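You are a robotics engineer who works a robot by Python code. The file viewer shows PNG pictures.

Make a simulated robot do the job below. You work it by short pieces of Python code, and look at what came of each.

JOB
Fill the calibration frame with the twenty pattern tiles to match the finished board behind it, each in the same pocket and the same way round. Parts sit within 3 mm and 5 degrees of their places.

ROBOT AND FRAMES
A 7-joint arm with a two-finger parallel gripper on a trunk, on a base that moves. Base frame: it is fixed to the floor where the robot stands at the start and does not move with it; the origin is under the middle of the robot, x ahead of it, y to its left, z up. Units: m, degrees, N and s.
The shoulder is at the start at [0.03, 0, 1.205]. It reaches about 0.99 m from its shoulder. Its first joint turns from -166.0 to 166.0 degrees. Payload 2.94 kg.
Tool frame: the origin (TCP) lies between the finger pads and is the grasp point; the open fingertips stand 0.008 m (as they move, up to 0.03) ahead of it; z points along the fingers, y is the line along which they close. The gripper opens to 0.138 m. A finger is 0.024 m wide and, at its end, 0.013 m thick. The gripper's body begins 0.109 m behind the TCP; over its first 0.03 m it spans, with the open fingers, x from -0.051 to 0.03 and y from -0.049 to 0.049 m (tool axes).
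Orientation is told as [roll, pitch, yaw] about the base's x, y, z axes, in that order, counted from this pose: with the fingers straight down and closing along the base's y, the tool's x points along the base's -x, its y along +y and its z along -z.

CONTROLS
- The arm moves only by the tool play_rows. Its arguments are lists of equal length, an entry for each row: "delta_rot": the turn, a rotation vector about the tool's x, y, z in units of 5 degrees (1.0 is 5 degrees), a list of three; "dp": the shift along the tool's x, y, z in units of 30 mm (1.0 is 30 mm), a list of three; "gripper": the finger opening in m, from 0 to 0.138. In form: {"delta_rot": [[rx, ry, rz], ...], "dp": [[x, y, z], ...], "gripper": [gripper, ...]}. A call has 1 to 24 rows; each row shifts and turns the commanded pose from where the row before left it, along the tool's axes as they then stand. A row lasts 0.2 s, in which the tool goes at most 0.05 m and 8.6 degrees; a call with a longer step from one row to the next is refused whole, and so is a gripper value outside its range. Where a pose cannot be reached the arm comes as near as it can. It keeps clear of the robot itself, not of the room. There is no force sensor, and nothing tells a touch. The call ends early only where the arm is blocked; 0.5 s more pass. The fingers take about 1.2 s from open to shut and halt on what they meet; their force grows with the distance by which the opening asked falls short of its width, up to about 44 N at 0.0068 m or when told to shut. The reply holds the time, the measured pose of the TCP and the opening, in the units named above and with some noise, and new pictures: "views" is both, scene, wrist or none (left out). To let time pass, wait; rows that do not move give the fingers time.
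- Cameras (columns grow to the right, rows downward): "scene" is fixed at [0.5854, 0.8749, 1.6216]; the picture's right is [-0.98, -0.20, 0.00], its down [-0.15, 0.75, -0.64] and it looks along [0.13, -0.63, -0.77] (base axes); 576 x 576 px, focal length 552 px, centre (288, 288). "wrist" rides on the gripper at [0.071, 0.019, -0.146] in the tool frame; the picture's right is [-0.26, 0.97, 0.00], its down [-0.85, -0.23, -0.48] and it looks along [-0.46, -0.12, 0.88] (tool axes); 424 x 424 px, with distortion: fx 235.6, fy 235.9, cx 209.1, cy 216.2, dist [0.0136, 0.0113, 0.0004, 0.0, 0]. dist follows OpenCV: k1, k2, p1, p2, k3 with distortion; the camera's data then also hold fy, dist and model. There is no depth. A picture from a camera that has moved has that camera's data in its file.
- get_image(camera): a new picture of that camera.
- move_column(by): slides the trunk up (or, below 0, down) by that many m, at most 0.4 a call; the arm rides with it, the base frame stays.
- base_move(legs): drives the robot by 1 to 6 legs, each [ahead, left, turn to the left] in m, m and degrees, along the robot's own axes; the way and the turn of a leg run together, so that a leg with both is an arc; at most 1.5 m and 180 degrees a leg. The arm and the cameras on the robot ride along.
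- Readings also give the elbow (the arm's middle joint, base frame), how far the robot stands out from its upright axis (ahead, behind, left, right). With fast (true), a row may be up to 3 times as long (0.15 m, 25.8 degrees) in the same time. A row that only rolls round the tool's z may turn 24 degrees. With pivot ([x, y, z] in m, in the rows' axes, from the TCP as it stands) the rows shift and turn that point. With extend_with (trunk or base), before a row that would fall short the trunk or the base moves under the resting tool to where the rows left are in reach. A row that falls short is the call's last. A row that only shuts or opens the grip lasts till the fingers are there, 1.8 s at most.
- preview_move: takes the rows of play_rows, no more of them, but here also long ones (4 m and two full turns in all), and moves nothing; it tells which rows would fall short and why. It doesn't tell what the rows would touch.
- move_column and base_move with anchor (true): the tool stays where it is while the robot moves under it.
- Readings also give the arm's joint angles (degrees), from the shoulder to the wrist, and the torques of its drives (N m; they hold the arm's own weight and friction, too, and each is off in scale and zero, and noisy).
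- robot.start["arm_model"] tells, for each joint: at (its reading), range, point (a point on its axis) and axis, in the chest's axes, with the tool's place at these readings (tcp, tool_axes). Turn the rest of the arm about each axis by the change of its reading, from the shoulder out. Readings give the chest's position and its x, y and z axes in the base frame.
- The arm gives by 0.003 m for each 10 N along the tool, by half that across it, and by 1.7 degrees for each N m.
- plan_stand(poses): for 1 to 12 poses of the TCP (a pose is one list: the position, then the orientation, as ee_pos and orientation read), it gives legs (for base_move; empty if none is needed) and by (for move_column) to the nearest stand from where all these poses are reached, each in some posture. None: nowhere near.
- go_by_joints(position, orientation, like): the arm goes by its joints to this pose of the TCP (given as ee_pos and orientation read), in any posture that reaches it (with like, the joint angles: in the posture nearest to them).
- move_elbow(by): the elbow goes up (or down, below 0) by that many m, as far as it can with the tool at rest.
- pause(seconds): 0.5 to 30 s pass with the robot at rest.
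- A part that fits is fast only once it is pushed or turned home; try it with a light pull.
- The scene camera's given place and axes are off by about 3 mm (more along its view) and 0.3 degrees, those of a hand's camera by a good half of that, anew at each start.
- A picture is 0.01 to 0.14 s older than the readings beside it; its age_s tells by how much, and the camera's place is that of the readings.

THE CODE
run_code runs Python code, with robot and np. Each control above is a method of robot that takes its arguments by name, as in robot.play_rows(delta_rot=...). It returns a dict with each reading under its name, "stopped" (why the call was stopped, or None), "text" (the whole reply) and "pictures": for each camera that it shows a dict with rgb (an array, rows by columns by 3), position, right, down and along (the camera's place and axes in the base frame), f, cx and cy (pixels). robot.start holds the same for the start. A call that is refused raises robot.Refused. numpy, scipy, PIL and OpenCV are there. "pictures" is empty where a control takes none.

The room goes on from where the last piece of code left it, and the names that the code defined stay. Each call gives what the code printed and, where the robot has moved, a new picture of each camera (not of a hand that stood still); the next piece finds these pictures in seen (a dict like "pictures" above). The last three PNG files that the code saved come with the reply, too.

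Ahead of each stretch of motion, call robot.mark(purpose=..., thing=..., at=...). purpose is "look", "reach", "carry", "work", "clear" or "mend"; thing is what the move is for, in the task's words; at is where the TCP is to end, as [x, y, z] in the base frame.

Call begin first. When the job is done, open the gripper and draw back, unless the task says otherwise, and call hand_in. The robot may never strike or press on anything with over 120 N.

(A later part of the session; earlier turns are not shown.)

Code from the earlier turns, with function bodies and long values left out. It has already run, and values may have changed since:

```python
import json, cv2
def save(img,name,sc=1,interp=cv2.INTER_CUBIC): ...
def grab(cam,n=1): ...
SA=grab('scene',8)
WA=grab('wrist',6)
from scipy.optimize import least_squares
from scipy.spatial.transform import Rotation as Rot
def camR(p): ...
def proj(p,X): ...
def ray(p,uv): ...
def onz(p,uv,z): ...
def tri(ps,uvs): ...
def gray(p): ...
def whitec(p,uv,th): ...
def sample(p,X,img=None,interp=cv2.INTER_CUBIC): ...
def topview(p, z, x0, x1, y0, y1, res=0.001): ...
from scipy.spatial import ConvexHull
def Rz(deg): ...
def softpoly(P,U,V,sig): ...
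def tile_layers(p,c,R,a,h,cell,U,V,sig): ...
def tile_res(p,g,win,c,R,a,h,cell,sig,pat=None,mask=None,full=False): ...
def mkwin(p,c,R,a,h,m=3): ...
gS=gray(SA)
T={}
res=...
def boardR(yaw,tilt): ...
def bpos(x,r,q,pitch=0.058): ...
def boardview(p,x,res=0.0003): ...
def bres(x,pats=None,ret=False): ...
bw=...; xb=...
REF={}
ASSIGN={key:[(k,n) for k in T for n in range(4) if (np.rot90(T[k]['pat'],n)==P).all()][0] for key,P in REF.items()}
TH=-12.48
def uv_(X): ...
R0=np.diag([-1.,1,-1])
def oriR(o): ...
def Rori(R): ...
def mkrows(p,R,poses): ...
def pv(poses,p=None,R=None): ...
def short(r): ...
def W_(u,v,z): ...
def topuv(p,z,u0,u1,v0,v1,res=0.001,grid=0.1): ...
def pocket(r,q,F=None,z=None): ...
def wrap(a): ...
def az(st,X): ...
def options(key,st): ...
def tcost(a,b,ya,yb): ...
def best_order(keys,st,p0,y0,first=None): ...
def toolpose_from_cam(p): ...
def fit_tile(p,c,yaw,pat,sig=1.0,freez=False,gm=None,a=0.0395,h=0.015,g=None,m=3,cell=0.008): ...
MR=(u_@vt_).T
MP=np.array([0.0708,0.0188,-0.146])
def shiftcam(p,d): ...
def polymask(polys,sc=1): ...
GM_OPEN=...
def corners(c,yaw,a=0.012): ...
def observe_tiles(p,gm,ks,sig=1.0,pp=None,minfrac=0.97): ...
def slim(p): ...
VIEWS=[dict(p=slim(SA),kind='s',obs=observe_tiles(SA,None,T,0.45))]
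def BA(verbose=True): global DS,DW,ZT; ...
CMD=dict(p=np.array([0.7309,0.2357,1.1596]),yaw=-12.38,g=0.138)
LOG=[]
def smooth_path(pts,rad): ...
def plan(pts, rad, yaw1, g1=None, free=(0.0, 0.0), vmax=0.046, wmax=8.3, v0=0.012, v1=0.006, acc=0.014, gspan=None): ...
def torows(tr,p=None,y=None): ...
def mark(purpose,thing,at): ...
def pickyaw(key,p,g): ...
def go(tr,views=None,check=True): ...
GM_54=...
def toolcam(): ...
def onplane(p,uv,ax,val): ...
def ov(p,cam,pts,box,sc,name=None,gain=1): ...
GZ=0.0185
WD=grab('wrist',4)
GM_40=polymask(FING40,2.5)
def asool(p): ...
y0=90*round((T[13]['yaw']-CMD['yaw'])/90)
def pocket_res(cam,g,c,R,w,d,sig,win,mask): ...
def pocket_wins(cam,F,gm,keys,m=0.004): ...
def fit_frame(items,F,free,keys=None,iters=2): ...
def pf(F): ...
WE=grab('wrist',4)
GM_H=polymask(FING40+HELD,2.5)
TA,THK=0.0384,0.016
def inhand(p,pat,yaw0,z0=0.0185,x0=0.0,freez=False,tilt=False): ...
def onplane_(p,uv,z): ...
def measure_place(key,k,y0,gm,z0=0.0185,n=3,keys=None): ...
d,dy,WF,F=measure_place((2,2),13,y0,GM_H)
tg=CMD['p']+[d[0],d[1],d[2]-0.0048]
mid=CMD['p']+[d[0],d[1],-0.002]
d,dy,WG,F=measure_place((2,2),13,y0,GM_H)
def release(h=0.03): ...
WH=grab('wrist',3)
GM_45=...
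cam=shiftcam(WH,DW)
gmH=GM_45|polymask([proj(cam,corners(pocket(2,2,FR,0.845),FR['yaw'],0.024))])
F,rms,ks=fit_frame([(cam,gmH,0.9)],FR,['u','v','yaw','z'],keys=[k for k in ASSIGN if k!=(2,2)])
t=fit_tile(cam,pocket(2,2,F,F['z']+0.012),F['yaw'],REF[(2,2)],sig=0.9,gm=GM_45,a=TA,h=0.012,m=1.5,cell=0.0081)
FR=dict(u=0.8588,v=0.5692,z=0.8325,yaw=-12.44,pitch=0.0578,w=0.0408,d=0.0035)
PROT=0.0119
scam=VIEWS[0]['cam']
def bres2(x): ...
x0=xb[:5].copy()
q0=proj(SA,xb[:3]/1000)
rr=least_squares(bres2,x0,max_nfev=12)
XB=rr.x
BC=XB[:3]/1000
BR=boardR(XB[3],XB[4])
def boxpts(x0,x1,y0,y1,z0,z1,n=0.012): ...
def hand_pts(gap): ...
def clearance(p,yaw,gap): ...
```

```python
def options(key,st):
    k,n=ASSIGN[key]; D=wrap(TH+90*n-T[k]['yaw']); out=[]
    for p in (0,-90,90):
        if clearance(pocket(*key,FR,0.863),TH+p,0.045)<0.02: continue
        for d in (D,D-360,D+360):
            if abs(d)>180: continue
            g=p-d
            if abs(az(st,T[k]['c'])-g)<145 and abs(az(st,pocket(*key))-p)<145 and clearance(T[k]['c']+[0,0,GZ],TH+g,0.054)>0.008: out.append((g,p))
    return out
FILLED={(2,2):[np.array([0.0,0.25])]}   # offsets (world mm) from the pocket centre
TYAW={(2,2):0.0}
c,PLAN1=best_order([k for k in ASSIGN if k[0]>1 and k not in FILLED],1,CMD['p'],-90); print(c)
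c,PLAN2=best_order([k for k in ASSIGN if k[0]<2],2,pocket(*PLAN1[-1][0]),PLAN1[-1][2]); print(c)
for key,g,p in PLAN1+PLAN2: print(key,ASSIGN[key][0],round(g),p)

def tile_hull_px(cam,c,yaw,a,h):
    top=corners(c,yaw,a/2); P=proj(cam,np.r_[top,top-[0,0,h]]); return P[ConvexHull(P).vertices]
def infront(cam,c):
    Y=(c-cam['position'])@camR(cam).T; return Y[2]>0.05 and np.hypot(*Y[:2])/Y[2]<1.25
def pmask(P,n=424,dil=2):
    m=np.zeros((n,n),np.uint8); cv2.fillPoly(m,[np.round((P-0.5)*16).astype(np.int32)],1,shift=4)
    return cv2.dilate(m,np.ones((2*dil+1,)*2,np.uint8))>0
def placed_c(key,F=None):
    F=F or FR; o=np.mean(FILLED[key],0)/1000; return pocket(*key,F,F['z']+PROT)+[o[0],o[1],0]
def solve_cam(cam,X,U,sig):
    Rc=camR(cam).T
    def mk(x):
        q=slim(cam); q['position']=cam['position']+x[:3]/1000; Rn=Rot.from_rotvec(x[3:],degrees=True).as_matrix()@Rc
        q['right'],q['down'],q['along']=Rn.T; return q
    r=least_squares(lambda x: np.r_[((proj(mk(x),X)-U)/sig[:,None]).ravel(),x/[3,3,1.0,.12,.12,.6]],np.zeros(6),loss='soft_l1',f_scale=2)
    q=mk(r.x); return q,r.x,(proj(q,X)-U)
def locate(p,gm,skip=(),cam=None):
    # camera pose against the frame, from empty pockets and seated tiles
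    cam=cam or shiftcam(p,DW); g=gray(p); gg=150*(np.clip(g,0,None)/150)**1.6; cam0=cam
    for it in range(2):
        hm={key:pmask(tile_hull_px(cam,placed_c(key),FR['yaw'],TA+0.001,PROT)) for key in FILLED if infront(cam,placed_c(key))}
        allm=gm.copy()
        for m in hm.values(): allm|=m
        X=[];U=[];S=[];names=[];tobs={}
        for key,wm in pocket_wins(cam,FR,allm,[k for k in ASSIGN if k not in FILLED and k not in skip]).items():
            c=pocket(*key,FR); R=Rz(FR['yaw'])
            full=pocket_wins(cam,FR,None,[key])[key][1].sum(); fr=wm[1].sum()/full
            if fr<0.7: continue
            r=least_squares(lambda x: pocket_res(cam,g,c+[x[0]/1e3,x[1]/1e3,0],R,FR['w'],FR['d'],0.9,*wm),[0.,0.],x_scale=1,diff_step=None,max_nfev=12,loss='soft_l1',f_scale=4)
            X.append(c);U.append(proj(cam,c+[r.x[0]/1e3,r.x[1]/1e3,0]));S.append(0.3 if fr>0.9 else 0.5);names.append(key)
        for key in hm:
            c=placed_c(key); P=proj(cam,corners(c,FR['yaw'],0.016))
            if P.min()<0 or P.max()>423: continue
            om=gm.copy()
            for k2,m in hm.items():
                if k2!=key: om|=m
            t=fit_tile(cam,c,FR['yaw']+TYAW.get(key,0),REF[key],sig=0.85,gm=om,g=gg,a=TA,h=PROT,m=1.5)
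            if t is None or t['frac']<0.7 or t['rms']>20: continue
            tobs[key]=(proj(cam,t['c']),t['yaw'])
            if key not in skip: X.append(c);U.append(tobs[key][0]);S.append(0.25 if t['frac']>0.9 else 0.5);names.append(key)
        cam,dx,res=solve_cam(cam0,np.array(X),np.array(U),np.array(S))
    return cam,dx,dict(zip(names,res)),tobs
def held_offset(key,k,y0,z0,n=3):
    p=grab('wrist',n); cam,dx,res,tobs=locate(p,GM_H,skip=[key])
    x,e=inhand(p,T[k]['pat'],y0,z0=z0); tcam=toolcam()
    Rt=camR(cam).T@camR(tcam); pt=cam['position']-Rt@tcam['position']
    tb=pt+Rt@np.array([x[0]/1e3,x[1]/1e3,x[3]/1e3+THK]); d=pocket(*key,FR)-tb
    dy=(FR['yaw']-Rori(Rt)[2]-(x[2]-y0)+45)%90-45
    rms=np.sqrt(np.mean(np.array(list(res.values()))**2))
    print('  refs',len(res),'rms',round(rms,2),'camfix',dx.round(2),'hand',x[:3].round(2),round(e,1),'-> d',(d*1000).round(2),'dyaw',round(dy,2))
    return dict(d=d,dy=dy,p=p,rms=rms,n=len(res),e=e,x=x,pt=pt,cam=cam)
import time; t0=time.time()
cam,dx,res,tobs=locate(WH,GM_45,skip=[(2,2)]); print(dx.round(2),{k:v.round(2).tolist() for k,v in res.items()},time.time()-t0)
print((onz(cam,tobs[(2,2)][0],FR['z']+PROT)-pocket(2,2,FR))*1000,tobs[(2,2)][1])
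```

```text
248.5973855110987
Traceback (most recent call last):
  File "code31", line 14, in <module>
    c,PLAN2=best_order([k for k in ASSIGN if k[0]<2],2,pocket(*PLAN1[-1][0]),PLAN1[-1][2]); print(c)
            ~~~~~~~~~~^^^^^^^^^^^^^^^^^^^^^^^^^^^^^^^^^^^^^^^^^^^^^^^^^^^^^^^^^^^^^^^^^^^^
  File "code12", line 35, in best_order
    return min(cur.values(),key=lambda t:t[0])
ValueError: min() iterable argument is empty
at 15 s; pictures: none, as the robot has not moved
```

```python
for key in ASSIGN:
    if key[0]<2: 
        k,n=ASSIGN[key]; print(key,k,round(wrap(TH+90*n-T[k]['yaw'])),[(round(g),p) for g,p in options(key,2)],round(az(2,T[k]['c'])))
print([round(clearance(T[11]['c']+[0,0,GZ],TH+g,gp),4) for g in (65,155) for gp in (0.054,0.05)])
def tile_hull_px(cam,c,yaw,a,h):
    top=corners(c,yaw,a/2); P=proj(cam,np.r_[top,top-[0,0,h]]); return P[ConvexHull(P).vertices]
def infront(cam,c):
    Y=(c-cam['position'])@camR(cam).T; return Y[2]>0.05 and np.hypot(*Y[:2])/Y[2]<1.25
def pmask(P,n=424,dil=2):
    m=np.zeros((n,n),np.uint8); cv2.fillPoly(m,[np.round((P-0.5)*16).astype(np.int32)],1,shift=4)
    return cv2.dilate(m,np.ones((2*dil+1,)*2,np.uint8))>0
def placed_c(key,F=None):
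    F=F or FR; o=np.mean(FILLED[key],0)/1000; return pocket(*key,F,F['z']+PROT)+[o[0],o[1],0]
def solve_cam(cam,X,U,sig):
    Rc=camR(cam).T
    def mk(x):
        q=slim(cam); q['position']=cam['position']+x[:3]/1000; Rn=Rot.from_rotvec(x[3:],degrees=True).as_matrix()@Rc
        q['right'],q['down'],q['along']=Rn.T; return q
    r=least_squares(lambda x: np.r_[((proj(mk(x),X)-U)/sig[:,None]).ravel(),x/[3,3,1.0,.12,.12,.6]],np.zeros(6),loss='soft_l1',f_scale=2)
    q=mk(r.x); return q,r.x,(proj(q,X)-U)
def locate(p,gm,skip=(),cam=None):
    # camera pose against the frame, from empty pockets and seated tiles
    cam=cam or shiftcam(p,DW); g=gray(p); gg=150*(np.clip(g,0,None)/150)**1.6; cam0=cam
    for it in range(2):
        hm={key:pmask(tile_hull_px(cam,placed_c(key),FR['yaw'],TA+0.001,PROT)) for key in FILLED if infront(cam,placed_c(key))}
        allm=gm.copy()
        for m in hm.values(): allm|=m
        X=[];U=[];S=[];names=[];tobs={}
        for key,wm in pocket_wins(cam,FR,allm,[k for k in ASSIGN if k not in FILLED and k not in skip]).items():
            c=pocket(*key,FR); R=Rz(FR['yaw'])
            fr=wm[1].sum()/cv2.contourArea(proj(cam,corners(c,FR['yaw'],0.025)).astype(np.float32))
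            if fr<0.7: continue
            r=least_squares(lambda x: pocket_res(cam,g,c+[x[0]/1e3-0.01,x[1]/1e3-0.01,0],R,FR['w'],FR['d'],0.9,*wm),[10.,10.],max_nfev=12,loss='soft_l1',f_scale=4)
            X.append(c);U.append(proj(cam,c+[r.x[0]/1e3-0.01,r.x[1]/1e3-0.01,0]));S.append(0.3 if fr>0.9 else 0.5);names.append(key)
        for key in hm:
            c=placed_c(key); P=proj(cam,corners(c,FR['yaw'],0.016))
            if P.min()<0 or P.max()>423: continue
            om=gm.copy()
            for k2,m in hm.items():
                if k2!=key: om|=m
            t=fit_tile(cam,c,FR['yaw']+TYAW.get(key,0),REF[key],sig=0.85,gm=om,g=gg,a=TA,h=PROT,m=1.5)
            if t is None or t['frac']<0.7 or t['rms']>20: continue
            tobs[key]=(proj(cam,t['c']),t['yaw'])
            if key not in skip: X.append(c);U.append(tobs[key][0]);S.append(0.25 if t['frac']>0.9 else 0.5);names.append(key)
        cam,dx,res=solve_cam(cam0,np.array(X),np.array(U),np.array(S))
    return cam,dx,dict(zip(names,res)),tobs
def held_offset(key,k,y0,z0,n=3):
    p=grab('wrist',n); cam,dx,res,tobs=locate(p,GM_H,skip=[key])
    x,e=inhand(p,T[k]['pat'],y0,z0=z0); tcam=toolcam()
    Rt=camR(cam).T@camR(tcam); pt=cam['position']-Rt@tcam['position']
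    tb=pt+Rt@np.array([x[0]/1e3,x[1]/1e3,x[3]/1e3+THK]); d=pocket(*key,FR)-tb
    dy=(FR['yaw']-Rori(Rt)[2]-(x[2]-y0)+45)%90-45
    rms=np.sqrt(np.mean(np.array(list(res.values()))**2))
    print('  refs',len(res),'rms',round(rms,2),'camfix',dx.round(2),'hand',x[:3].round(2),round(e,1),'-> d',(d*1000).round(2),'dyaw',round(dy,2))
    return dict(d=d,dy=dy,p=p,rms=rms,n=len(res),e=e,x=x,pt=pt,cam=cam)
import time; t0=time.time()
cam,dx,res,tobs=locate(WH,GM_45,skip=[(2,2)]); print(dx.round(2),{k:v.round(2).tolist() for k,v in res.items()},time.time()-t0)
print((onz(cam,tobs[(2,2)][0],FR['z']+PROT)-pocket(2,2,FR))*1000,tobs[(2,2)][1])
for key,g,p in PLAN1: print(key,ASSIGN[key][0],round(g),p)
```

```text
(0, 0) 18 13 [(-13, 0), (77, 90)] 55
(0, 1) 1 65 [(-65, 0), (-155, -90), (25, 90)] -35
(0, 2) 20 172 [] 65
(0, 3) 12 101 [(-101, 0), (-11, 90)] 5
(0, 4) 2 40 [(-40, 0), (-130, -90)] -46
(1, 0) 15 77 [(-77, 0), (13, 90)] 31
(1, 1) 17 56 [(-56, 0), (34, 90)] 51
(1, 2) 19 -175 [(175, 0), (85, -90)] 63
(1, 3) 9 172 [(-82, 90)] -27
(1, 4) 11 -155 [(65, -90)] 3
[np.float64(0.0091), np.float64(0.0106), np.float64(0.0203), np.float64(0.0204)]
[ 0.67  1.15 -0.01 -0.09 -0.01 -0.06] {(0, 1): [-0.0, -0.08], (0, 2): [-0.06, -0.02], (0, 3): [0.06, 0.07], (0, 4): [-0.03, 0.17], (1, 1): [-0.28, 0.02], (1, 2): [-0.44, -0.04], (2, 1): [0.17, -0.08], (2, 3): [0.23, -0.05], (2, 4): [0.03, 0.09], (3, 0): [0.07, -0.02], (3, 1): [0.01, -0.04], (3, 4): [-0.02, 0.13]} 6.092047452926636
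[-0.20315985  0.31598378 11.9       ] -12.580370138511052
(3, 2) 3 -110 -90
(2, 4) 6 -23 0
(2, 1) 7 -6 90
(3, 3) 8 126 0
(2, 3) 10 59 -90
(3, 4) 5 -48 0
(3, 0) 4 -2 0
(3, 1) 16 -13 -90
(2, 0) 14 -102 -90
at 15 s; pictures: none, as the robot has not moved
```

```python
def path_clear(tr): 
    return min(clearance(p_,y_,max(g_,0.04)) for p_,y_,g_ in tr[1:-2])
def route(end,yaw1,g1,zc,lift,free,endrad=0.018):
    a=CMD['p'].copy(); best=None
    need=min(0.025,clearance(end,yaw1,max(g1,.04))+0.004,clearance(a,CMD['yaw'],max(CMD['g'],.04))+0.004)
    ua,ub=uv_(a),uv_(end)
    cands=[[]]+[[W_(u,v,zc)] for u in (0.80,0.78,0.76,0.74,0.72,0.70,0.67) for v in (0.42,0.34,0.26,0.16) if min(ua[1],ub[1])<v<max(ua[1],ub[1])]
    def ln(c): 
        P=np.array([a]+c+[end])[:,:2]; return np.linalg.norm(np.diff(P,axis=0),axis=1).sum()
    for via in sorted(cands,key=ln):
        pts=([[a[0],a[1],zc]] if lift else [])+via+[[end[0],end[1],zc],end]
        rad=([(lift,0.06)] if lift else [])+[0.12]*len(via)+[(0.07,endrad)]
        tr=plan(pts,rad,yaw1,g1,free=free,wmax=8.45,v1=0.005)
        c=path_clear(tr)
        if c>=need: return tr,c,[uv_(v).round(2) for v in via]
    raise RuntimeError('no clear route')
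ST={}
def pick(key,g,p,opening=0.054):
    k,n=ASSIGN[key]; yw=pickyaw(key,p,g); tg=T[k]['c']+[0,0,GZ-0.0003]
    tr,c,via=route(tg,yw,opening,max(0.898,min(CMD['p'][2],0.905)),0,(0.0,0.025),0.022)
    print('tile',k,'->',key,'reach clear',round(c,3),via)
    mark('reach','pattern tile',tg); r=go(tr+[(tg,yw,0.033)])
    ST.clear(); ST.update(key=key,k=k,p=p,y0=90*round((T[k]['yaw']-yw)/90))
    if not 0.038<r['finger_gap']<0.042: raise RuntimeError('gap %s'%r['finger_gap'])
    after_grip(r)
def after_grip(r):
    k=ST['k']; w=grab('wrist',2); pt,_=toolpose_from_cam(w)
    xf,e=inhand(w,T[k]['pat'],ST['y0'],freez=True)
    z0=np.average([pt[2]-ZT,r['ee_pos'][2]-0.0007-ZT,xf[3]/1000,GZ],weights=[1,1,1.5,1])
    x,e=inhand(w,T[k]['pat'],ST['y0'],z0=z0); ST.update(z0=z0,x=x,w=w)
    print('  in hand',x[:4].round(2),'free z',xf[3].round(1),'rms',round(e,1))
    if e>9 or abs(x[0])>4 or abs(x[1]+0.9)>1 or abs(x[2]-ST['y0'])>2: raise RuntimeError('odd grip')
def carry():
    key,p,x=ST['key'],ST['p'],ST['x']; yw=FR['yaw']+p
    hov=pocket(*key,FR)-oriR([0,0,yw])@np.array([x[0]/1000,0,0]); hov[2]=FR['z']+0.0045+THK+ST['z0']
    tr,c,via=route(hov,yw,0.033,0.903,0.03,(0.015,0.018),0.015)
    print('  carry clear',round(c,3),via)
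    mark('carry','pattern tile',hov-[0,0,0.009]); r=go(tr)
    if not 0.038<r['finger_gap']<0.042: raise RuntimeError('gap %s'%r['finger_gap'])
    ST['m']=held_offset(key,ST['k'],ST['y0'],ST['z0']); ST['tq']=r['joint torques']
def seat():
    m=ST['m']; d=m['d']; key=ST['key']
    if m['n']<3 or m['rms']>0.5 or m['e']>10 or np.hypot(*d[:2])>0.004 or abs(m['dy'])>2 or not -0.008<d[2]<-0.002: raise RuntimeError('odd hover')
    y=CMD['yaw']+m['dy']*0.7; p=CMD['p'].copy()
    tg=p+[d[0],d[1],d[2]-0.0045]; mid=p+[d[0],d[1],d[2]+0.0025]
    mark('carry','pattern tile',tg)
    r=go([(mid,y,0.033),(mid+(tg-mid)*0.5,y,0.033),(tg,y,0.033)])
    ST['m2']=m=held_offset(key,ST['k'],ST['y0'],ST['z0'],n=2); print('  torque change',(np.array(r['joint torques'])-ST['tq']).round(1))
    if m['d'][2]<0.0022 or np.abs(uv_(m['d'])[:2]).max()>0.0016: raise RuntimeError('not seated')
def letgo():
    key=ST['key']; FILLED[key]=[-ST['m2']['d'][:2]*1000]; TYAW[key]=0.0
    release(); w=grab('wrist',2); ST['w3']=w
    cam,dx,res,tobs=locate(w,GM_45,skip=[key])
    o=(onz(cam,tobs[key][0],FR['z']+PROT)-pocket(*key,FR))[:2]*1000; FILLED[key].append(o); TYAW[key]=tobs[key][1]-FR['yaw']
    g=gray(w); t=fit_tile(cam,placed_c(key),tobs[key][1],REF[key],sig=0.85,freez=True,gm=GM_45,g=150*(g/150)**1.6,a=TA,h=PROT,m=1.5)
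    print('  placed',key,'offset',o.round(2),'held said',FILLED[key][0].round(2),'yaw',round(TYAW[key],2),'proud',round((t['c'][2]-FR['z'])*1000,1),'rms',round(t['rms'],1))
    if np.hypot(*o)>2 or abs(TYAW[key])>2.5: raise RuntimeError('odd result')
def montage(name='m.png'):
    ims=[ST[a]['rgb'] if a in('w','w3') else ST[a]['p']['rgb'] for a in('w','m','m2','w3') if a in ST]
    save(np.hstack([i[110:270,130:290] for i in ims])*1.3,name,2)
pick(*PLAN1[0]); carry(); montage()
```

```text
tile 3 -> (3, 2) reach clear 0.032 []
 t=19.3 rows=18 err_mm [-0.4  0.1 -0.9] ori [-0.2  0. ] 0.05 gap 0.0401 q [14.5, 55.7, -37.0, 103.9, 51.7, 39.1, 28.1] trunk 1.2056
  in hand [-0.54 -0.06 89.35 11.07] free z -1.8 rms 2.6
  carry clear 0.076 []
 t=23.2 rows=18 err_mm [ 0.  -1.3  4.2] ori [ 0.  -0.2] 0.04 gap 0.0401 q [-49.8, 61.5, -36.8, 85.0, 44.2, 48.8, 87.5] trunk 1.204
  refs 9 rms 0.15 camfix [ 1.13  0.44 -0.1  -0.04  0.03  0.03] hand [-0.33  0.05 89.62] 6.4 -> d [-0.93  0.66 -8.1 ] dyaw 0.32
at 23 s; pictures: scene, wrist, m.png
```

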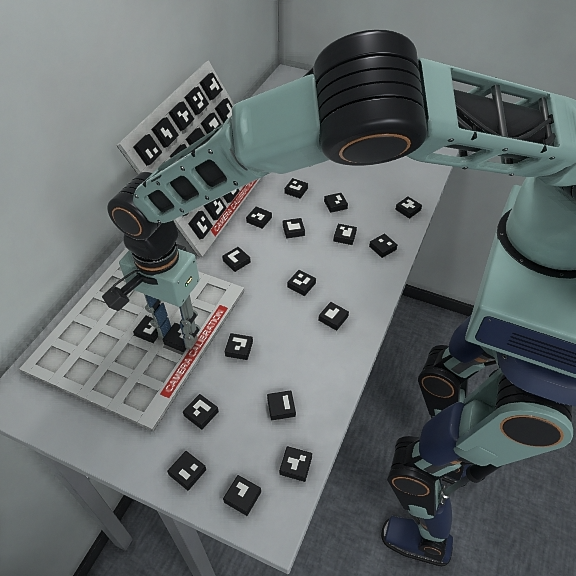

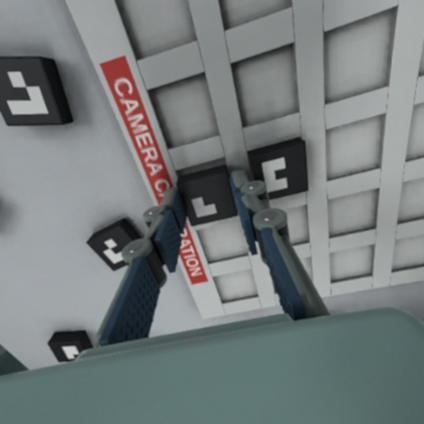

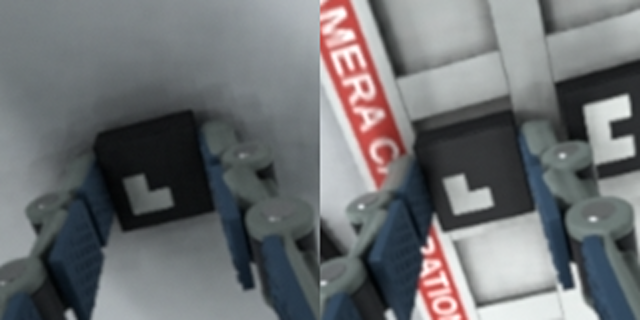

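```python
print(LOG[-1]['r']['joint torques'], LOG[-2]['r']['ee_pos'], toolpose_from_cam(ST['w'])[0], ZT)
for w_ in (ST['w'],ST['m']['p']):
    for z0 in (0.016,0.0175,0.019):
        for kw in (dict(),dict(tilt=True),dict(freez=True)):
            x,e=inhand(w_,T[3]['pat'],ST['y0'],z0=z0,**kw); print(x.round(2),round(e,2),end=' | ')
        print()
m=held_offset(ST['key'],3,ST['y0'],0.0178)
save(np.hstack([ST['w']['rgb'][140:240,160:260]*2,m['p']['rgb'][140:240,160:260]*1.5]),'w.png',6); save(grab('scene',1)['rgb'][300:370,135:215],'g.png',12)
```

```text
[1.35, -19.48, -2.82, -6.44, 0.48, -0.95, 0.02] [0.6052, -0.1431, 0.8546] [ 0.60626597 -0.14364743  0.85472926] 0.8372911278112316
[-2.92 -0.77 89.58 16.    0.  ] 1.18 | [-3.1  -0.78 89.42 16.    1.59] 1.05 | [-3.33 -0.9  89.59 16.87  0.  ] 1.13 | 
[-3.65 -0.99 89.59 17.5   0.  ] 1.12 | [-3.77 -0.99 89.48 17.5   1.22] 1.06 | [ 6.96  2.18 89.81 -1.81  0.  ] 4.38 | 
[-4.38 -1.2  89.62 19.    0.  ] 1.29 | [-4.44 -1.2  89.54 19.    0.83] 1.31 | [ 6.96  2.17 89.81 -1.81  0.  ] 4.38 | 
[-2.89 -0.73 89.46 16.    0.  ] 3.36 | [-3.09 -0.73 89.25 16.    1.5 ] 3.06 | [-3.8  -0.99 89.41 17.75  0.  ] 2.96 | 
[-3.67 -0.95 89.41 17.5   0.  ] 2.96 | [-3.75 -0.96 89.33 17.5   0.6 ] 2.93 | [ 6.97  2.42 89.72 -1.54  0.  ] 11.98 | 
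[-4.45 -1.17 89.36 19.    0.  ] 3.11 | [-4.41 -1.17 89.41 19.   -0.33] 3.08 | [ 7.    2.43 89.74 -1.59  0.  ] 11.95 | 
  refs 9 rms 0.15 camfix [ 1.13  0.44 -0.1  -0.04  0.03  0.03] hand [-3.82 -1.   89.4 ] 2.8 -> d [ 0.86  3.86 -1.37] dyaw 0.54
at 23 s; pictures: w.png, g.png
```

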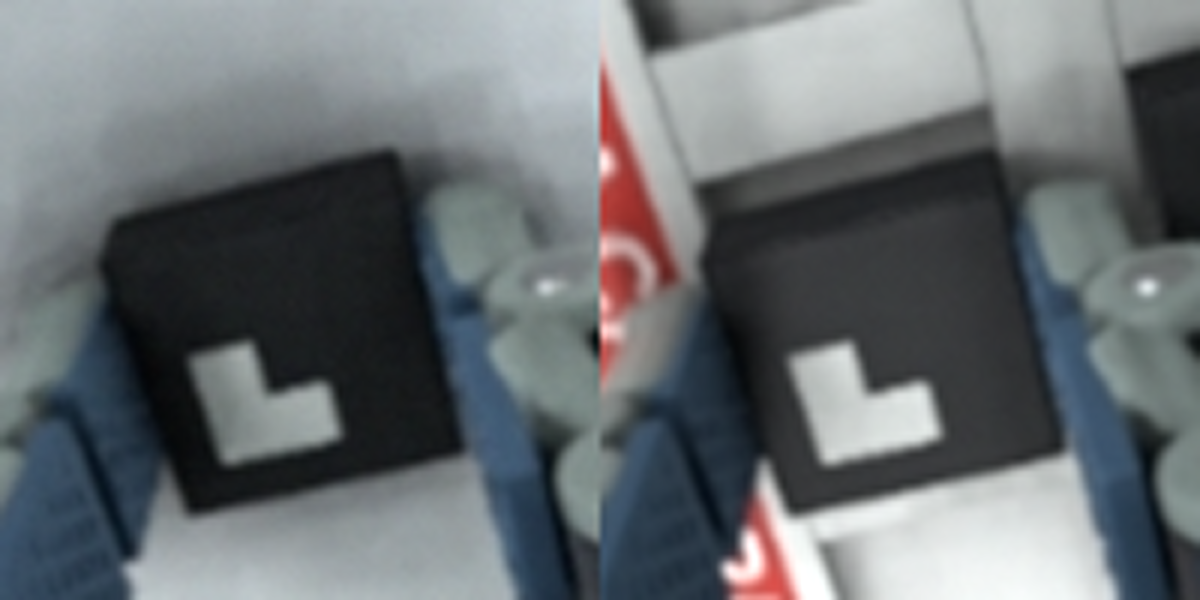

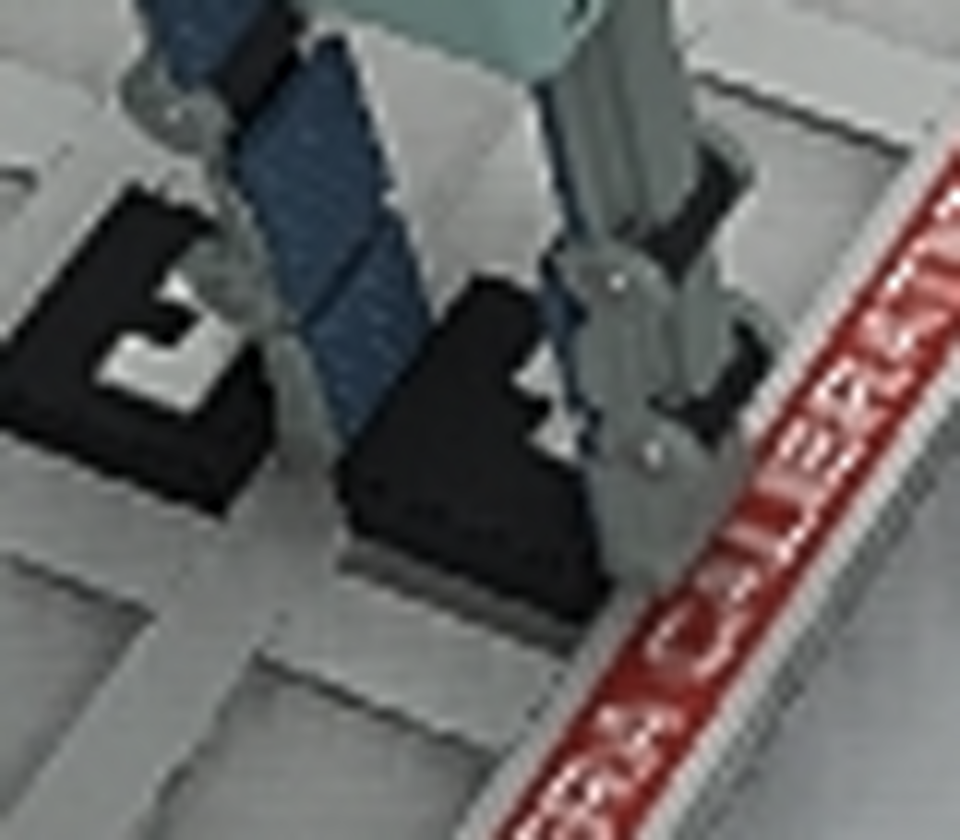

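```python
def inhand(p,pat,yaw0,z0=0.0185,x0=0.0,freez=False,tilt=False):
    cam=asool(p); g=gray(p); g=150*(np.clip(g,0,None)/150)**1.6
    def pose(x): return np.array([x[0],x[1],x[3]])/1000, R0@Rot.from_euler('y',x[4],degrees=True).as_matrix()@Rz(x[2])
    x=np.array([x0*1000,-0.7,yaw0,z0*1000,0.])
    for it in range(3 if (freez or tilt) else 2):
        idx=[0,1,2]+([3] if freez and it==2 else [])+([4] if tilt and it==2 else [])
        c,R=pose(x); win,mask=mkwin(cam,c,R,TA,THK,4 if it==0 else 2.5); u0,u1,v0,v1=win
        V,U=np.mgrid[v0:v1,u0:u1]+0.5; Un=(U-U.mean())/20; Vn=(V-V.mean())/20
        L=(onz(cam,np.stack([U,V],-1),c[2])-c); mask=mask&(abs(L[...,1])<0.0155)
        y=g[v0:v1,u0:u1][mask]; far=(L[...,0]<0)*1.0
        def f(dx):
            xx=x.copy(); xx[idx]+=dx
            c,R=pose(xx); hull,dm,tp,cells=tile_layers(cam,c,R,TA,THK,0.008,U,V,0.85)
            w=np.tensordot(pat.ravel(),cells,1); bg=1-hull
            B=[hull-tp,tp,tp*Un,tp*Vn,w,w*Un,w*Vn,w*Un*Un,w*Vn*Vn,w*Un*Vn]
            for sd in (far,1-far):
                for yc in np.linspace(-0.016,0.016,7): B.append(bg*sd*np.clip(1-abs(L[...,1]-yc)/0.00533,0,1))
            B=np.array(B)[:,mask].T
            co=np.linalg.solve(B.T@B+1e-3*np.eye(B.shape[1]),B.T@y)
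            return B@co-y
        r=least_squares(f,np.zeros(len(idx)),max_nfev=25,loss='soft_l1',f_scale=6,ftol=1e-6); x[idx]+=r.x
    return x,float(np.sqrt(np.mean(r.fun**2)))
def after_grip(r):
    k=ST['k']; w=grab('wrist',2); pt,_=toolpose_from_cam(w)
    xf,e=inhand(w,T[k]['pat'],ST['y0'],freez=True)
    zs=np.array([pt[2]-ZT,r['ee_pos'][2]-0.0005-ZT,xf[3]/1000]); z0=zs.mean()
    x,e=inhand(w,T[k]['pat'],ST['y0'],z0=z0); ST.update(z0=z0,x=x,w=w)
    print('  in hand',x[:4].round(2),'heights',(zs*1000).round(1),'rms',round(e,1))
    if np.ptp(zs)>0.003 or abs(z0-GZ)>0.002 or e>9 or abs(x[0])>5 or abs(x[1]+0.5)>1.2 or abs(x[2]-ST['y0'])>2: raise RuntimeError('odd grip')
print(inhand(ST['w'],T[3]['pat'],ST['y0'],freez=True),inhand(m['p'],T[3]['pat'],ST['y0'],freez=True))
ST['z0']=0.0173
m=held_offset(ST['key'],3,ST['y0'],ST['z0']); d=m['d']
p=CMD['p'].copy(); tg=p+[d[0],d[1],0.0065]
mark('mend','pattern tile',tg)
r=go([(p+[0,0,0.006],CMD['yaw'],0.033),(tg,CMD['yaw']+0.4,0.033)]); ST['tq']=r['joint torques']
ST['m']=held_offset(ST['key'],3,ST['y0'],ST['z0'])
```

```text
(array([-3.45095855, -0.92642593, 89.57836814, 17.08609305,  0.        ]), 1.1002543111888055) (array([-3.79314185, -0.99343717, 89.40526648, 17.73597725,  0.        ]), 2.7479575264597984)
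  refs 9 rms 0.15 camfix [ 1.13  0.44 -0.1  -0.04  0.03  0.03] hand [-3.57 -0.93 89.42] 2.8 -> d [ 0.73  3.62 -1.87] dyaw 0.52
 t=24.1 rows=2 err_mm [0.2 1.3 1. ] ori [0.3 0.1] 0.14 gap 0.0401 q [-50.1, 60.9, -36.6, 85.4, 44.2, 48.5, 87.2] trunk 1.2046
  refs 9 rms 0.13 camfix [-0.3   0.93  1.2  -0.04  0.01 -0.05] hand [-3.55 -0.91 89.4 ] 3.5 -> d [-0.34 -0.93 -4.5 ] dyaw 0.03
at 24 s; pictures: scene, wrist
```

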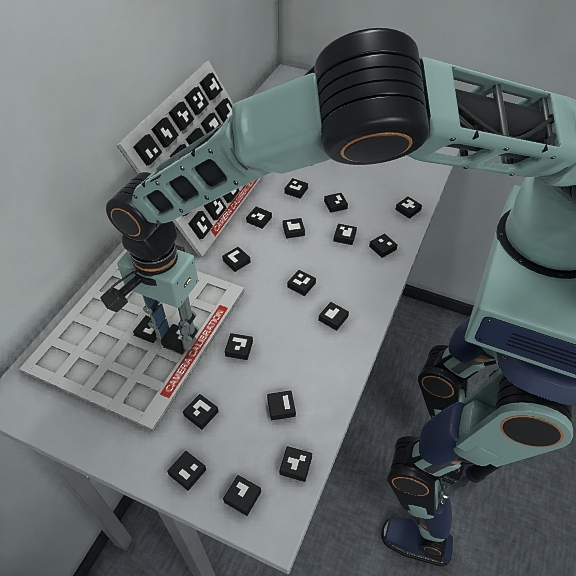

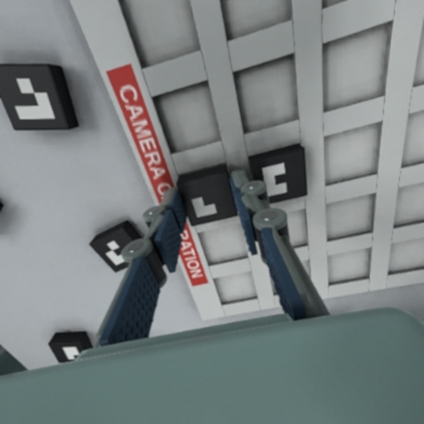

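```python
def seat():
    m=ST['m']; d=m['d']; key=ST['key']
    if m['n']<3 or m['rms']>0.5 or m['e']>10 or np.hypot(*d[:2])>0.004 or abs(m['dy'])>2 or not -0.009<d[2]<-0.0025: raise RuntimeError('odd hover')
    y=CMD['yaw']+m['dy']*0.7; p=CMD['p'].copy()
    tg=p+[d[0],d[1],d[2]-0.0043]; mid=p+[d[0],d[1],min(0,d[2]+0.0035)]
    mark('carry','pattern tile',tg)
    r=go([(mid,y,0.033),(mid+(tg-mid)*0.45,y,0.033),(tg,y,0.033)])
    ST['m2']=m=held_offset(key,ST['k'],ST['y0'],ST['z0'],n=2); print('  torque change',(np.array(r['joint torques'])-ST['tq']).round(1))
    if m['d'][2]<0.002 or np.abs(uv_(m['d'])[:2]).max()>0.0016: raise RuntimeError('not seated')
def carry():
    key,p,x=ST['key'],ST['p'],ST['x']; yw=FR['yaw']+p
    hov=pocket(*key,FR)-oriR([0,0,yw])@np.array([x[0]/1000,0,0]); hov[2]=FR['z']+0.0055+THK+ST['z0']
    tr,c,via=route(hov,yw,0.033,0.903,0.03,(0.015,0.018),0.015)
    print('  carry clear',round(c,3),via)
    mark('carry','pattern tile',hov-[0,0,0.0095]); r=go(tr)
    if not 0.038<r['finger_gap']<0.042: raise RuntimeError('gap %s'%r['finger_gap'])
    ST['m']=held_offset(key,ST['k'],ST['y0'],ST['z0']); ST['tq']=r['joint torques']
seat(); letgo(); montage()
# refine the tile map with the grip view
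def addview(w,gm):
    loose=[ASSIGN[key][0] for key in ASSIGN if key not in FILLED and key!=ST.get('key')]
    o=observe_tiles(w,gm,loose,pp=shiftcam(w,DW),minfrac=0.9,sig=0.9)
    if len(o)>=2: VIEWS.append(dict(p=slim(w),kind='w',obs=o))
    return list(o)
def fit_tile_new(*a,**k):
    k.setdefault('a',TA); k.setdefault('h',0.0165); return _ft(*a,**k)
_ft=fit_tile; fit_tile=fit_tile_new
for i,v in enumerate(VIEWS):
    v['obs']=observe_tiles(v['p'],[None,GM_OPEN,GM_OPEN,GM_54,GM_40,GM_H][i],list(v['obs']),sig=0.45 if i==0 else 0.9,pp=v['cam'],minfrac=0.8)
print(addview(ST['w'],GM_H),addview(ST['m']['p'],GM_H))
old={k:T[k]['c'].copy() for k in T}; BA()
for k in T: print(k,((T[k]['c']-old[k])*1000).round(1),end=' ')
print(old[3],toolpose_from_cam(ST['w'])[0])
```

```text
t=24.9 rows=3 err_mm [ 0.2 -0.6  2.1] ori [0.2 0.1] 0.12 gap 0.0401 q [-49.7, 61.6, -36.1, 85.2, 44.5, 47.9, 86.9] trunk 1.2047
  refs 9 rms 0.13 camfix [ 0.15 -0.25  0.04 -0.02 -0.   -0.03] hand [-3.52 -0.91 89.46] 3.1 -> d [ 0.18 -0.33  2.96] dyaw -0.01
  torque change [ 0.6  2.5 -0.3  1.1 -0.4 -0.4  0. ]
 t=26.6 rows=4 err_mm [ 0.2 -0.2  0.4] ori [0.2 0.1] 0.02 gap 0.0448 q [-50.5, 58.7, -37.4, 85.8, 42.8, 50.1, 87.8] trunk 1.2046
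  placed (3, 2) offset [-0.46 -0.13] held said [-0.18  0.33] yaw 0.68 proud 15.3 rms 10.2
[2] []
DS [ 0.57  1.76  0.49 -0.04 -0.26 -0.21] DW [ 1.12  0.98 -0.27 -0.1   0.08  0.04] [0.77 1.19 2.02 0.09 0.1  0.12] ZT 836.9 2.27 rms px 0.071
[[ 0.08 -0.05 -0.08  0.02  0.03 -0.07]
 [-0.1  -0.26  0.29  0.11  0.03  0.06]
 [ 0.15 -0.2  -0.3   0.04 -0.    0.08]
 [-0.14  0.45  0.18 -0.1  -0.01 -0.02]
 [ 0.08  0.12 -0.1  -0.1  -0.02 -0.04]]
1 [-0.1 -0.7 -0.4] 2 [-0.3 -0.7 -0.4] 3 [-0.4 -0.6 -0.4] 4 [-0.1 -0.4 -0.4] 5 [-0.3 -0.4 -0.4] 6 [-0.6 -0.4 -0.4] 7 [-0.  -0.2 -0.4] 8 [-0.2 -0.2 -0.4] 9 [-0.3 -0.2 -0.4] 10 [-0.5 -0.2 -0.4] 11 [-0.   0.  -0.4] 12 [-0.3  0.1 -0.4] 13 [-0.4  0.1 -0.4] 14 [-0.4  0.2 -0.4] 15 [-0.2  0.4 -0.4] 16 [-0.2  0.7 -0.4] 17 [-0.4  0.5 -0.4] 18 [-0.2  0.8 -0.4] 19 [-0.3  0.9 -0.4] 20 [-0.4  0.8 -0.4] [ 0.60561037 -0.1432105   0.83729113] [ 0.60626597 -0.14364743  0.85472926]
at 27 s; pictures: scene, wrist, m.png
```

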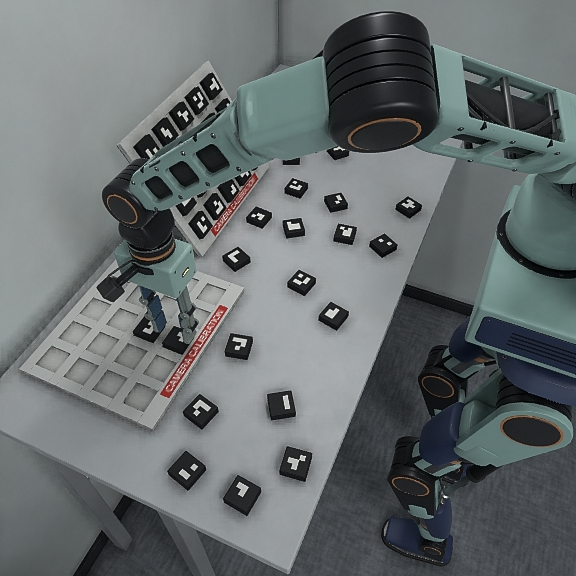

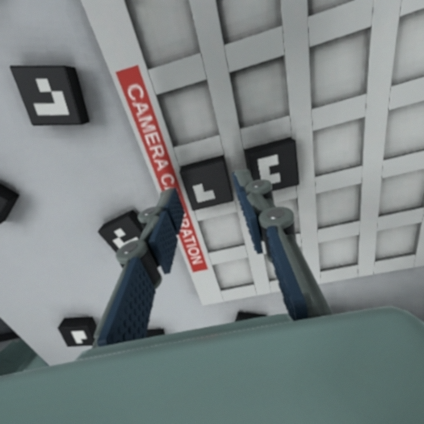

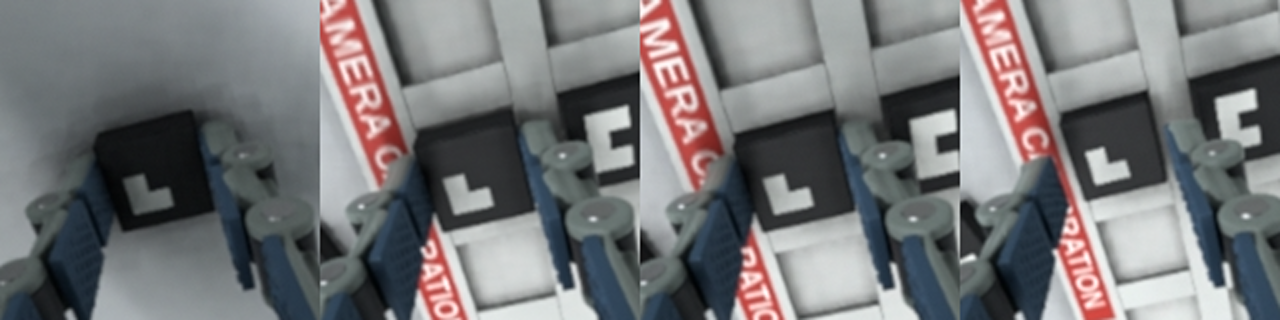

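```python
w=ST['w']; cam=shiftcam(w,DW)
for k in (1,2,5,6):
    if infront(cam,T[k]['c']):
        t=fit_tile(cam,T[k]['c'],T[k]['yaw'],T[k]['pat'],sig=0.9,gm=GM_H)
        if t: print(k,((t['c']-T[k]['c'])*1000).round(2),round(t['yaw']-T[k]['yaw'],2),t['rms'],t['frac'])
pt,Rt=toolpose_from_cam(w); x,e=inhand(w,T[3]['pat'],ST['y0'],z0=pt[2]-ZT); print(x,(pt+Rt@np.array([x[0],x[1],x[3]])/1000-T[3]['c'])*1000, Rori(Rt))
save(w['rgb'],'w.png',2)
for v in VIEWS:
    print({k:(proj(v['cam'],corners(T[k]['c'],T[k]['yaw']))-uv).mean(0).round(2).tolist() for k,uv in v['obs'].items() if k in(1,2,3,5,6)})
```

```text
2 [-3.23 -1.17  0.  ] 0.5 8.03777564063611 1.0
5 [-0.59  7.52  0.  ] -0.44 2.6267106777360247 1.0
6 [-2.13 -2.28  0.  ] 0.38 5.938630454962462 1.0
[-3.3335393  -0.86627971 89.59057271 17.83200778  0.        ] [-1.49528767 -2.14240268  0.00136189] [  -0.0852251    -0.00092128 -122.44569262]
{1: [-0.04, 0.05], 2: [0.04, -0.03], 3: [-0.0, 0.05], 5: [0.02, -0.02], 6: [0.02, -0.0]}
{1: [-0.06, -0.03], 2: [0.01, 0.05], 3: [-0.03, 0.02], 5: [-0.0, -0.0], 6: [0.01, 0.02]}
{2: [0.02, -0.03], 5: [0.02, 0.0]}
{}
{}
{}
at 27 s; pictures: w.png
```

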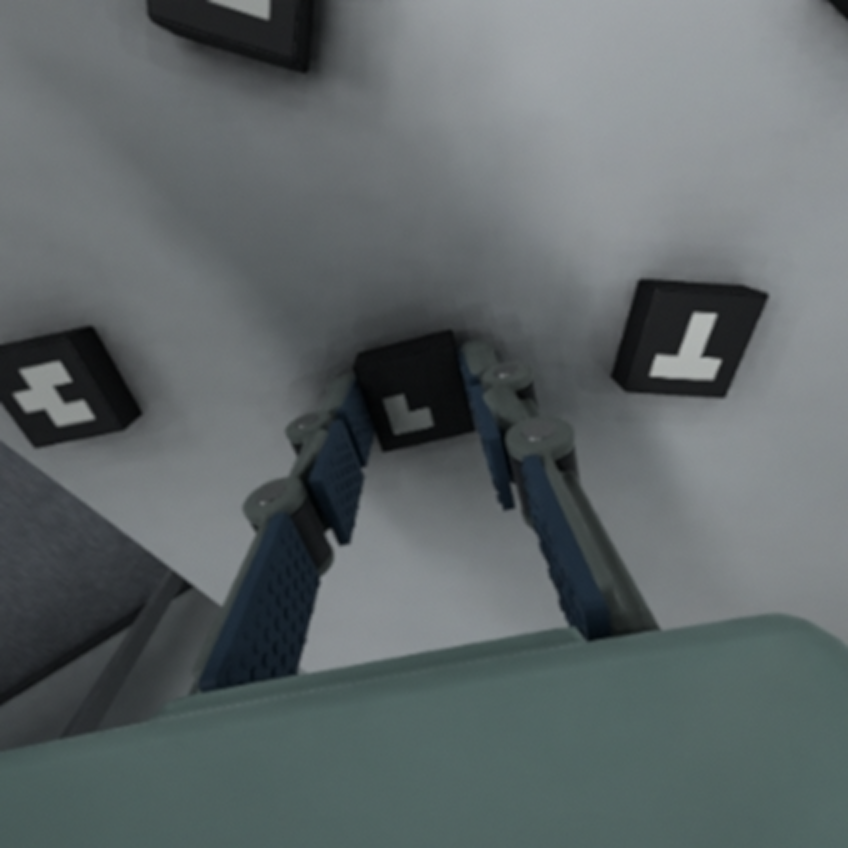

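```python
def observe_tiles(p,gm,ks,sig=1.0,pp=None,minfrac=0.97):
    g=gray(p); out={}; pp=pp or p
    for k in ks:
        if not infront(pp,T[k]['c']): continue
        uv=proj(pp,corners(T[k]['c'],T[k]['yaw'],0.013))
        if uv.min()<1 or uv.max()>g.shape[0]-1: continue
        if gm is not None and gm[uv[:,1].astype(int),uv[:,0].astype(int)].any(): continue
        t=fit_tile(pp,T[k]['c'],T[k]['yaw'],T[k]['pat'],sig=sig,g=g,gm=gm)
        if t is None or t['frac']<minfrac or t['rms']>18 or np.linalg.norm(t['c']-T[k]['c'])>0.006: continue
        out[k]=proj(pp,corners(t['c'],t['yaw']))
    return out
def addview(w,gm):
    loose=[ASSIGN[key][0] for key in ASSIGN if key not in FILLED and key!=ST.get('key')]
    o=observe_tiles(w,gm,loose,pp=shiftcam(w,DW),minfrac=0.85,sig=0.9)
    if len(o)>=1: VIEWS.append(dict(p=slim(w),kind='w',obs=o))
    return list(o)
x,e=inhand(WD,T[13]['pat'],90*round((T[13]['yaw']-15.55)/90),z0=0.0184); HELDPX=proj(toolcam(),np.array([x[0],x[1],x[3]])/1000)
BAX={}
def BA(verbose=True):
    global DS,DW,ZT
    ks=sorted(T); nw=len(VIEWS)-1; o=13+6*nw
    tn=slim(WA); tn['position']=MP.copy(); tn['right'],tn['down'],tn['along']=MR.T
    def cams(x): return [shiftcam(VIEWS[0]['p'],x[0:6])]+[shiftcam(VIEWS[i+1]['p'],x[6:12]+x[13+6*i:19+6*i]) for i in range(nw)]
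    def f(x):
        res=[x[0:3]/[3,3,5],x[3:6]/0.3,x[6:9]/[2,2,3],x[9:12]/0.25,[(x[12]-837.3)/0.05,onz(shiftcam(tn,x[6:12]),HELDPX,0.0184)[1]/0.0002]]
        for i in range(nw): res.append(x[13+6*i:19+6*i]/[.55,.55,.55,.08,.08,.08])
        C={k:corners(np.array([x[o+3*i],x[o+3*i+1],x[12]])/1000,x[o+3*i+2]) for i,k in enumerate(ks)}
        for cam,v in zip(cams(x),VIEWS):
            res.append((proj(cam,np.concatenate([C[k] for k in v['obs']]))-np.concatenate(list(v['obs'].values()))).ravel()/0.3)
        return np.concatenate(res)
    x0=np.r_[DS,DW,837.3,np.zeros(6*nw),np.concatenate([[T[k]['c'][0]*1000,T[k]['c'][1]*1000,T[k]['yaw']] for k in ks])]
    r=least_squares(f,x0,max_nfev=5); x=r.x
    DS,DW,ZT=x[:6],x[6:12],x[12]/1000
    for i,k in enumerate(ks): T[k]['c']=np.array([x[o+3*i],x[o+3*i+1],x[12]])/1000; T[k]['yaw']=x[o+3*i+2]
    for cam,v in zip(cams(x),VIEWS): v['cam']=cam
    print('  DS',DS.round(2),'DW',DW.round(2),'ZT',x[12].round(2),'rms px',(np.sqrt(np.mean(r.fun[14+6*nw:]**2))*0.3).round(3))
    if verbose: print(x[13:o].reshape(-1,6).round(2))
print(addview(ST['w'],GM_H),addview(ST['w3'],GM_45),addview(WH,GM_45))
old={k:T[k]['c'].copy() for k in T}; BA()
for k in T: print(k,((T[k]['c']-old[k])*1000).round(1),end=' ')
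print()
for w_,gm in ((WE,GM_H),(WF,GM_H),(WH,GM_45),(ST['m']['p'],GM_H),(ST['w3'],GM_45)):
    F,rms,ks=fit_frame([(shiftcam(w_,DW),gm,0.9)],FR,['u','v','yaw','z'],keys=[k for k in ASSIGN if k not in FILLED]); print(pf(F),round(rms,1))
print(inhand(WD,T[13]['pat'],0,z0=0.0184,freez=True),inhand(ST['w'],T[3]['pat'],ST['y0'],freez=True))
```

```text
[2] [16] [15, 14]
  DS [ 0.21  2.32 -0.51 -0.01 -0.19 -0.12] DW [ 1.72  0.16 -1.6  -0.09  0.01  0.12] ZT 837.3 rms px 0.08
[[ 0.1  -0.17 -0.31  0.02  0.01 -0.05]
 [-0.37 -0.26  0.43  0.05 -0.    0.05]
 [ 0.14 -0.2  -0.12  0.02  0.    0.05]
 [-0.18  0.7   0.39 -0.06 -0.   -0.01]
 [-0.22  1.2  -0.   -0.08 -0.   -0.05]
 [-0.02 -0.36 -0.02  0.02 -0.   -0.01]
 [-0.   -0.38 -0.11  0.03  0.    0.01]
 [-0.01 -0.31 -0.3  -0.04 -0.06  0.02]]
1 [-1.6 -0.5  0.4] 2 [-1.7 -0.5  0.4] 3 [-1.7 -0.1  0.4] 4 [-1.4 -0.3  0.4] 5 [-1.4 -0.1  0.4] 6 [-1.6  0.3  0.4] 7 [-1.1 -0.3  0.4] 8 [-1.2 -0.1  0.4] 9 [-1.2  0.2  0.4] 10 [-1.3  0.3  0.4] 11 [-0.9 -0.2  0.4] 12 [-0.9  0.2  0.4] 13 [-1.1  0.4  0.4] 14 [-0.8  0.4  0.4] 15 [-0.6  0.2  0.4] 16 [-0.4  0.1  0.4] 17 [-0.4  0.4  0.4] 18 [-0.2  0.2  0.4] 19 [-0.2  0.4  0.4] 20 [-0.3  0.5  0.4] 
{'u': 860.25, 'v': 571.86, 'z': 833.28, 'yaw': -12.57, 'pitch': 57.8, 'w': 40.8, 'd': 3.5} 4.6
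{'u': 859.52, 'v': 571.11, 'z': 833.56, 'yaw': -12.55, 'pitch': 57.8, 'w': 40.8, 'd': 3.5} 4.7
{'u': 859.29, 'v': 570.01, 'z': 833.47, 'yaw': -12.48, 'pitch': 57.8, 'w': 40.8, 'd': 3.5} 4.4
{'u': 860.38, 'v': 570.17, 'z': 832.04, 'yaw': -12.51, 'pitch': 57.8, 'w': 40.8, 'd': 3.5} 4.1
{'u': 859.67, 'v': 570.17, 'z': 833.74, 'yaw': -12.49, 'pitch': 57.8, 'w': 40.8, 'd': 3.5} 4.0
(array([ 1.20433833,  0.07847657,  0.35156579, 17.14548861,  0.        ]), 2.698285300348232) (array([-1.69246333,  0.00322858, 89.4679257 , 16.17612785,  0.        ]), 1.0965757179465365)
at 27 s; pictures: none, as the robot has not moved
```

```python
FR=dict(u=0.8599,v=0.5703,z=0.8326,yaw=-12.52,pitch=0.058,w=0.041,d=0.0035)
TA=0.0386
def after_grip(r):
    k=ST['k']; w=grab('wrist',2); pt,_=toolpose_from_cam(w)
    xf,e=inhand(w,T[k]['pat'],ST['y0'],freez=True)
    zs=np.array([pt[2]-ZT,r['ee_pos'][2]-0.0004-ZT,xf[3]/1000+0.0007]); z0=zs.mean()
    x,e=inhand(w,T[k]['pat'],ST['y0'],z0=z0); ST.update(z0=z0,x=x,w=w)
    print('  in hand',x[:4].round(2),'heights',(zs*1000).round(1),'rms',round(e,1))
    if np.ptp(zs)>0.003 or abs(z0-GZ)>0.002 or e>9 or abs(x[0])>5 or abs(x[1])>1.0 or abs(x[2]-ST['y0'])>2: raise RuntimeError('odd grip')
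def obs_offset(w,gm,key):
    cam,dx,res,tobs=locate(w,gm,skip=[key]); return (onz(cam,tobs[key][0],FR['z']+PROT)-pocket(*key,FR))[:2]*1000,dx
print(obs_offset(WH,GM_45,(2,2)),obs_offset(ST['w3'],GM_45,(3,2)),FILLED)
BIAS=[np.array([-0.0008,0.0])]
def carry():
    key,p,x=ST['key'],ST['p'],ST['x']; yw=FR['yaw']+p
    hov=pocket(*key,FR)-oriR([0,0,yw])@np.array([x[0]/1000,0,0]); hov[2]=FR['z']+0.0055+THK+ST['z0']
    b=np.mean(BIAS[-5:],0)*0.8; hov[:2]+=b
    tr,c,via=route(hov,yw,0.033,0.903,0.03,(0.015,0.018),0.015)
    print('  carry clear',round(c,3),via)
    mark('carry','pattern tile',hov-[0,0,0.0095]); r=go(tr)
    if not 0.038<r['finger_gap']<0.042: raise RuntimeError('gap %s'%r['finger_gap'])
    ST['m']=held_offset(key,ST['k'],ST['y0'],ST['z0']); ST['tq']=r['joint torques']; BIAS.append(b+ST['m']['d'][:2])
pick(*PLAN1[1]); carry(); montage()
```

```text
(array([-0.23319639,  0.31453769]), array([ 0.67043933,  0.80091732, -0.20154413, -0.11196344, -0.00290771, -0.0356063 ])) (array([-0.51751148, -0.15550865]), array([-0.02501881,  0.50830136, -0.47381351, -0.03256766, -0.01711865,  0.00068577])) {(2, 2): [array([0.  , 0.25])], (3, 2): [array([-0.17598848,  0.33146141]), array([-0.46115548, -0.13402669])]}
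tile 6 -> (2, 4) reach clear 0.104 []
 t=31.2 rows=17 err_mm [ 1.3 -0.9 -0.9] ori [ 0.  -0.2] 0.21 gap 0.04 q [38.5, 38.9, -7.9, 131.1, 26.4, 11.4, -47.2] trunk 1.2049
  in hand [ 0.57 -0.03  0.1  16.48] heights [15.8 16.9 16.8] rms 1.6
Traceback (most recent call last):
  File "code39", line 24, in <module>
    pick(*PLAN1[1]); carry(); montage()
    ~~~~^^^^^^^^^^^
  File "code33", line 27, in pick
    after_grip(r)
    ~~~~~~~~~~^^^
  File "code39", line 10, in after_grip
    if np.ptp(zs)>0.003 or abs(z0-GZ)>0.002 or e>9 or abs(x[0])>5 or abs(x[1])>1.0 or abs(x[2]-ST['y0'])>2: raise RuntimeError('odd grip')
                                                                                                            ^^^^^^^^^^^^^^^^^^^^^^^^^^^^^^
RuntimeError: odd grip
at 31 s; pictures: scene, wrist
```

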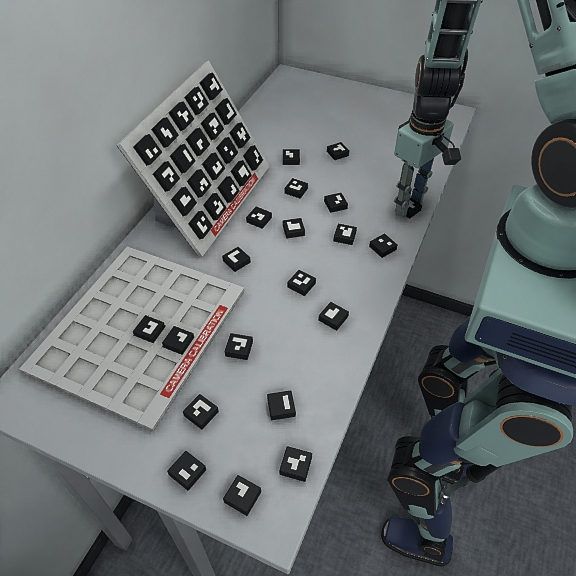

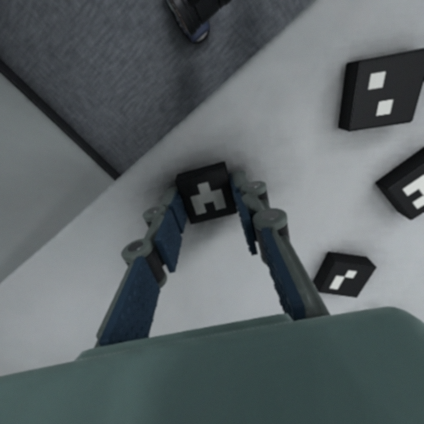

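```python
GZ=0.0198
def after_grip(r):
    k=ST['k']; w=grab('wrist',2); pt,_=toolpose_from_cam(w)
    xf,e=inhand(w,T[k]['pat'],ST['y0'],freez=True)
    zs=np.array([pt[2]-ZT,r['ee_pos'][2]-0.0004-ZT,xf[3]/1000+0.0007]); z0=zs.mean()
    x,e=inhand(w,T[k]['pat'],ST['y0'],z0=z0); ST.update(z0=z0,x=x,w=w)
    print('  in hand',x[:4].round(2),'heights',(zs*1000).round(1),'rms',round(e,1))
    if np.ptp(zs)>0.003 or not 0.016<z0<0.022 or e>9 or abs(x[0])>5 or abs(x[1])>1.0 or abs(x[2]-ST['y0'])>2: raise RuntimeError('odd grip')
print(addview(ST['w'],GM_H))
carry(); montage()
```

```text
[10, 5]
  carry clear 0.026 [array([0.8 , 0.42, 0.9 ])]
 t=34.7 rows=15 err_mm [ 0.  -0.3 -2. ] ori [0.  0.1] 0.12 gap 0.04 q [-24.0, 57.8, -16.9, 81.0, 20.4, 44.4, -0.1] trunk 1.2046
  refs 9 rms 0.41 camfix [-0.2  -1.84  1.22  0.01  0.15 -0.02] hand [ 0.69 -0.08 -0.02] 5.3 -> d [ 1.61  1.42 -2.89] dyaw -0.16
at 35 s; pictures: scene, wrist, m.png
```

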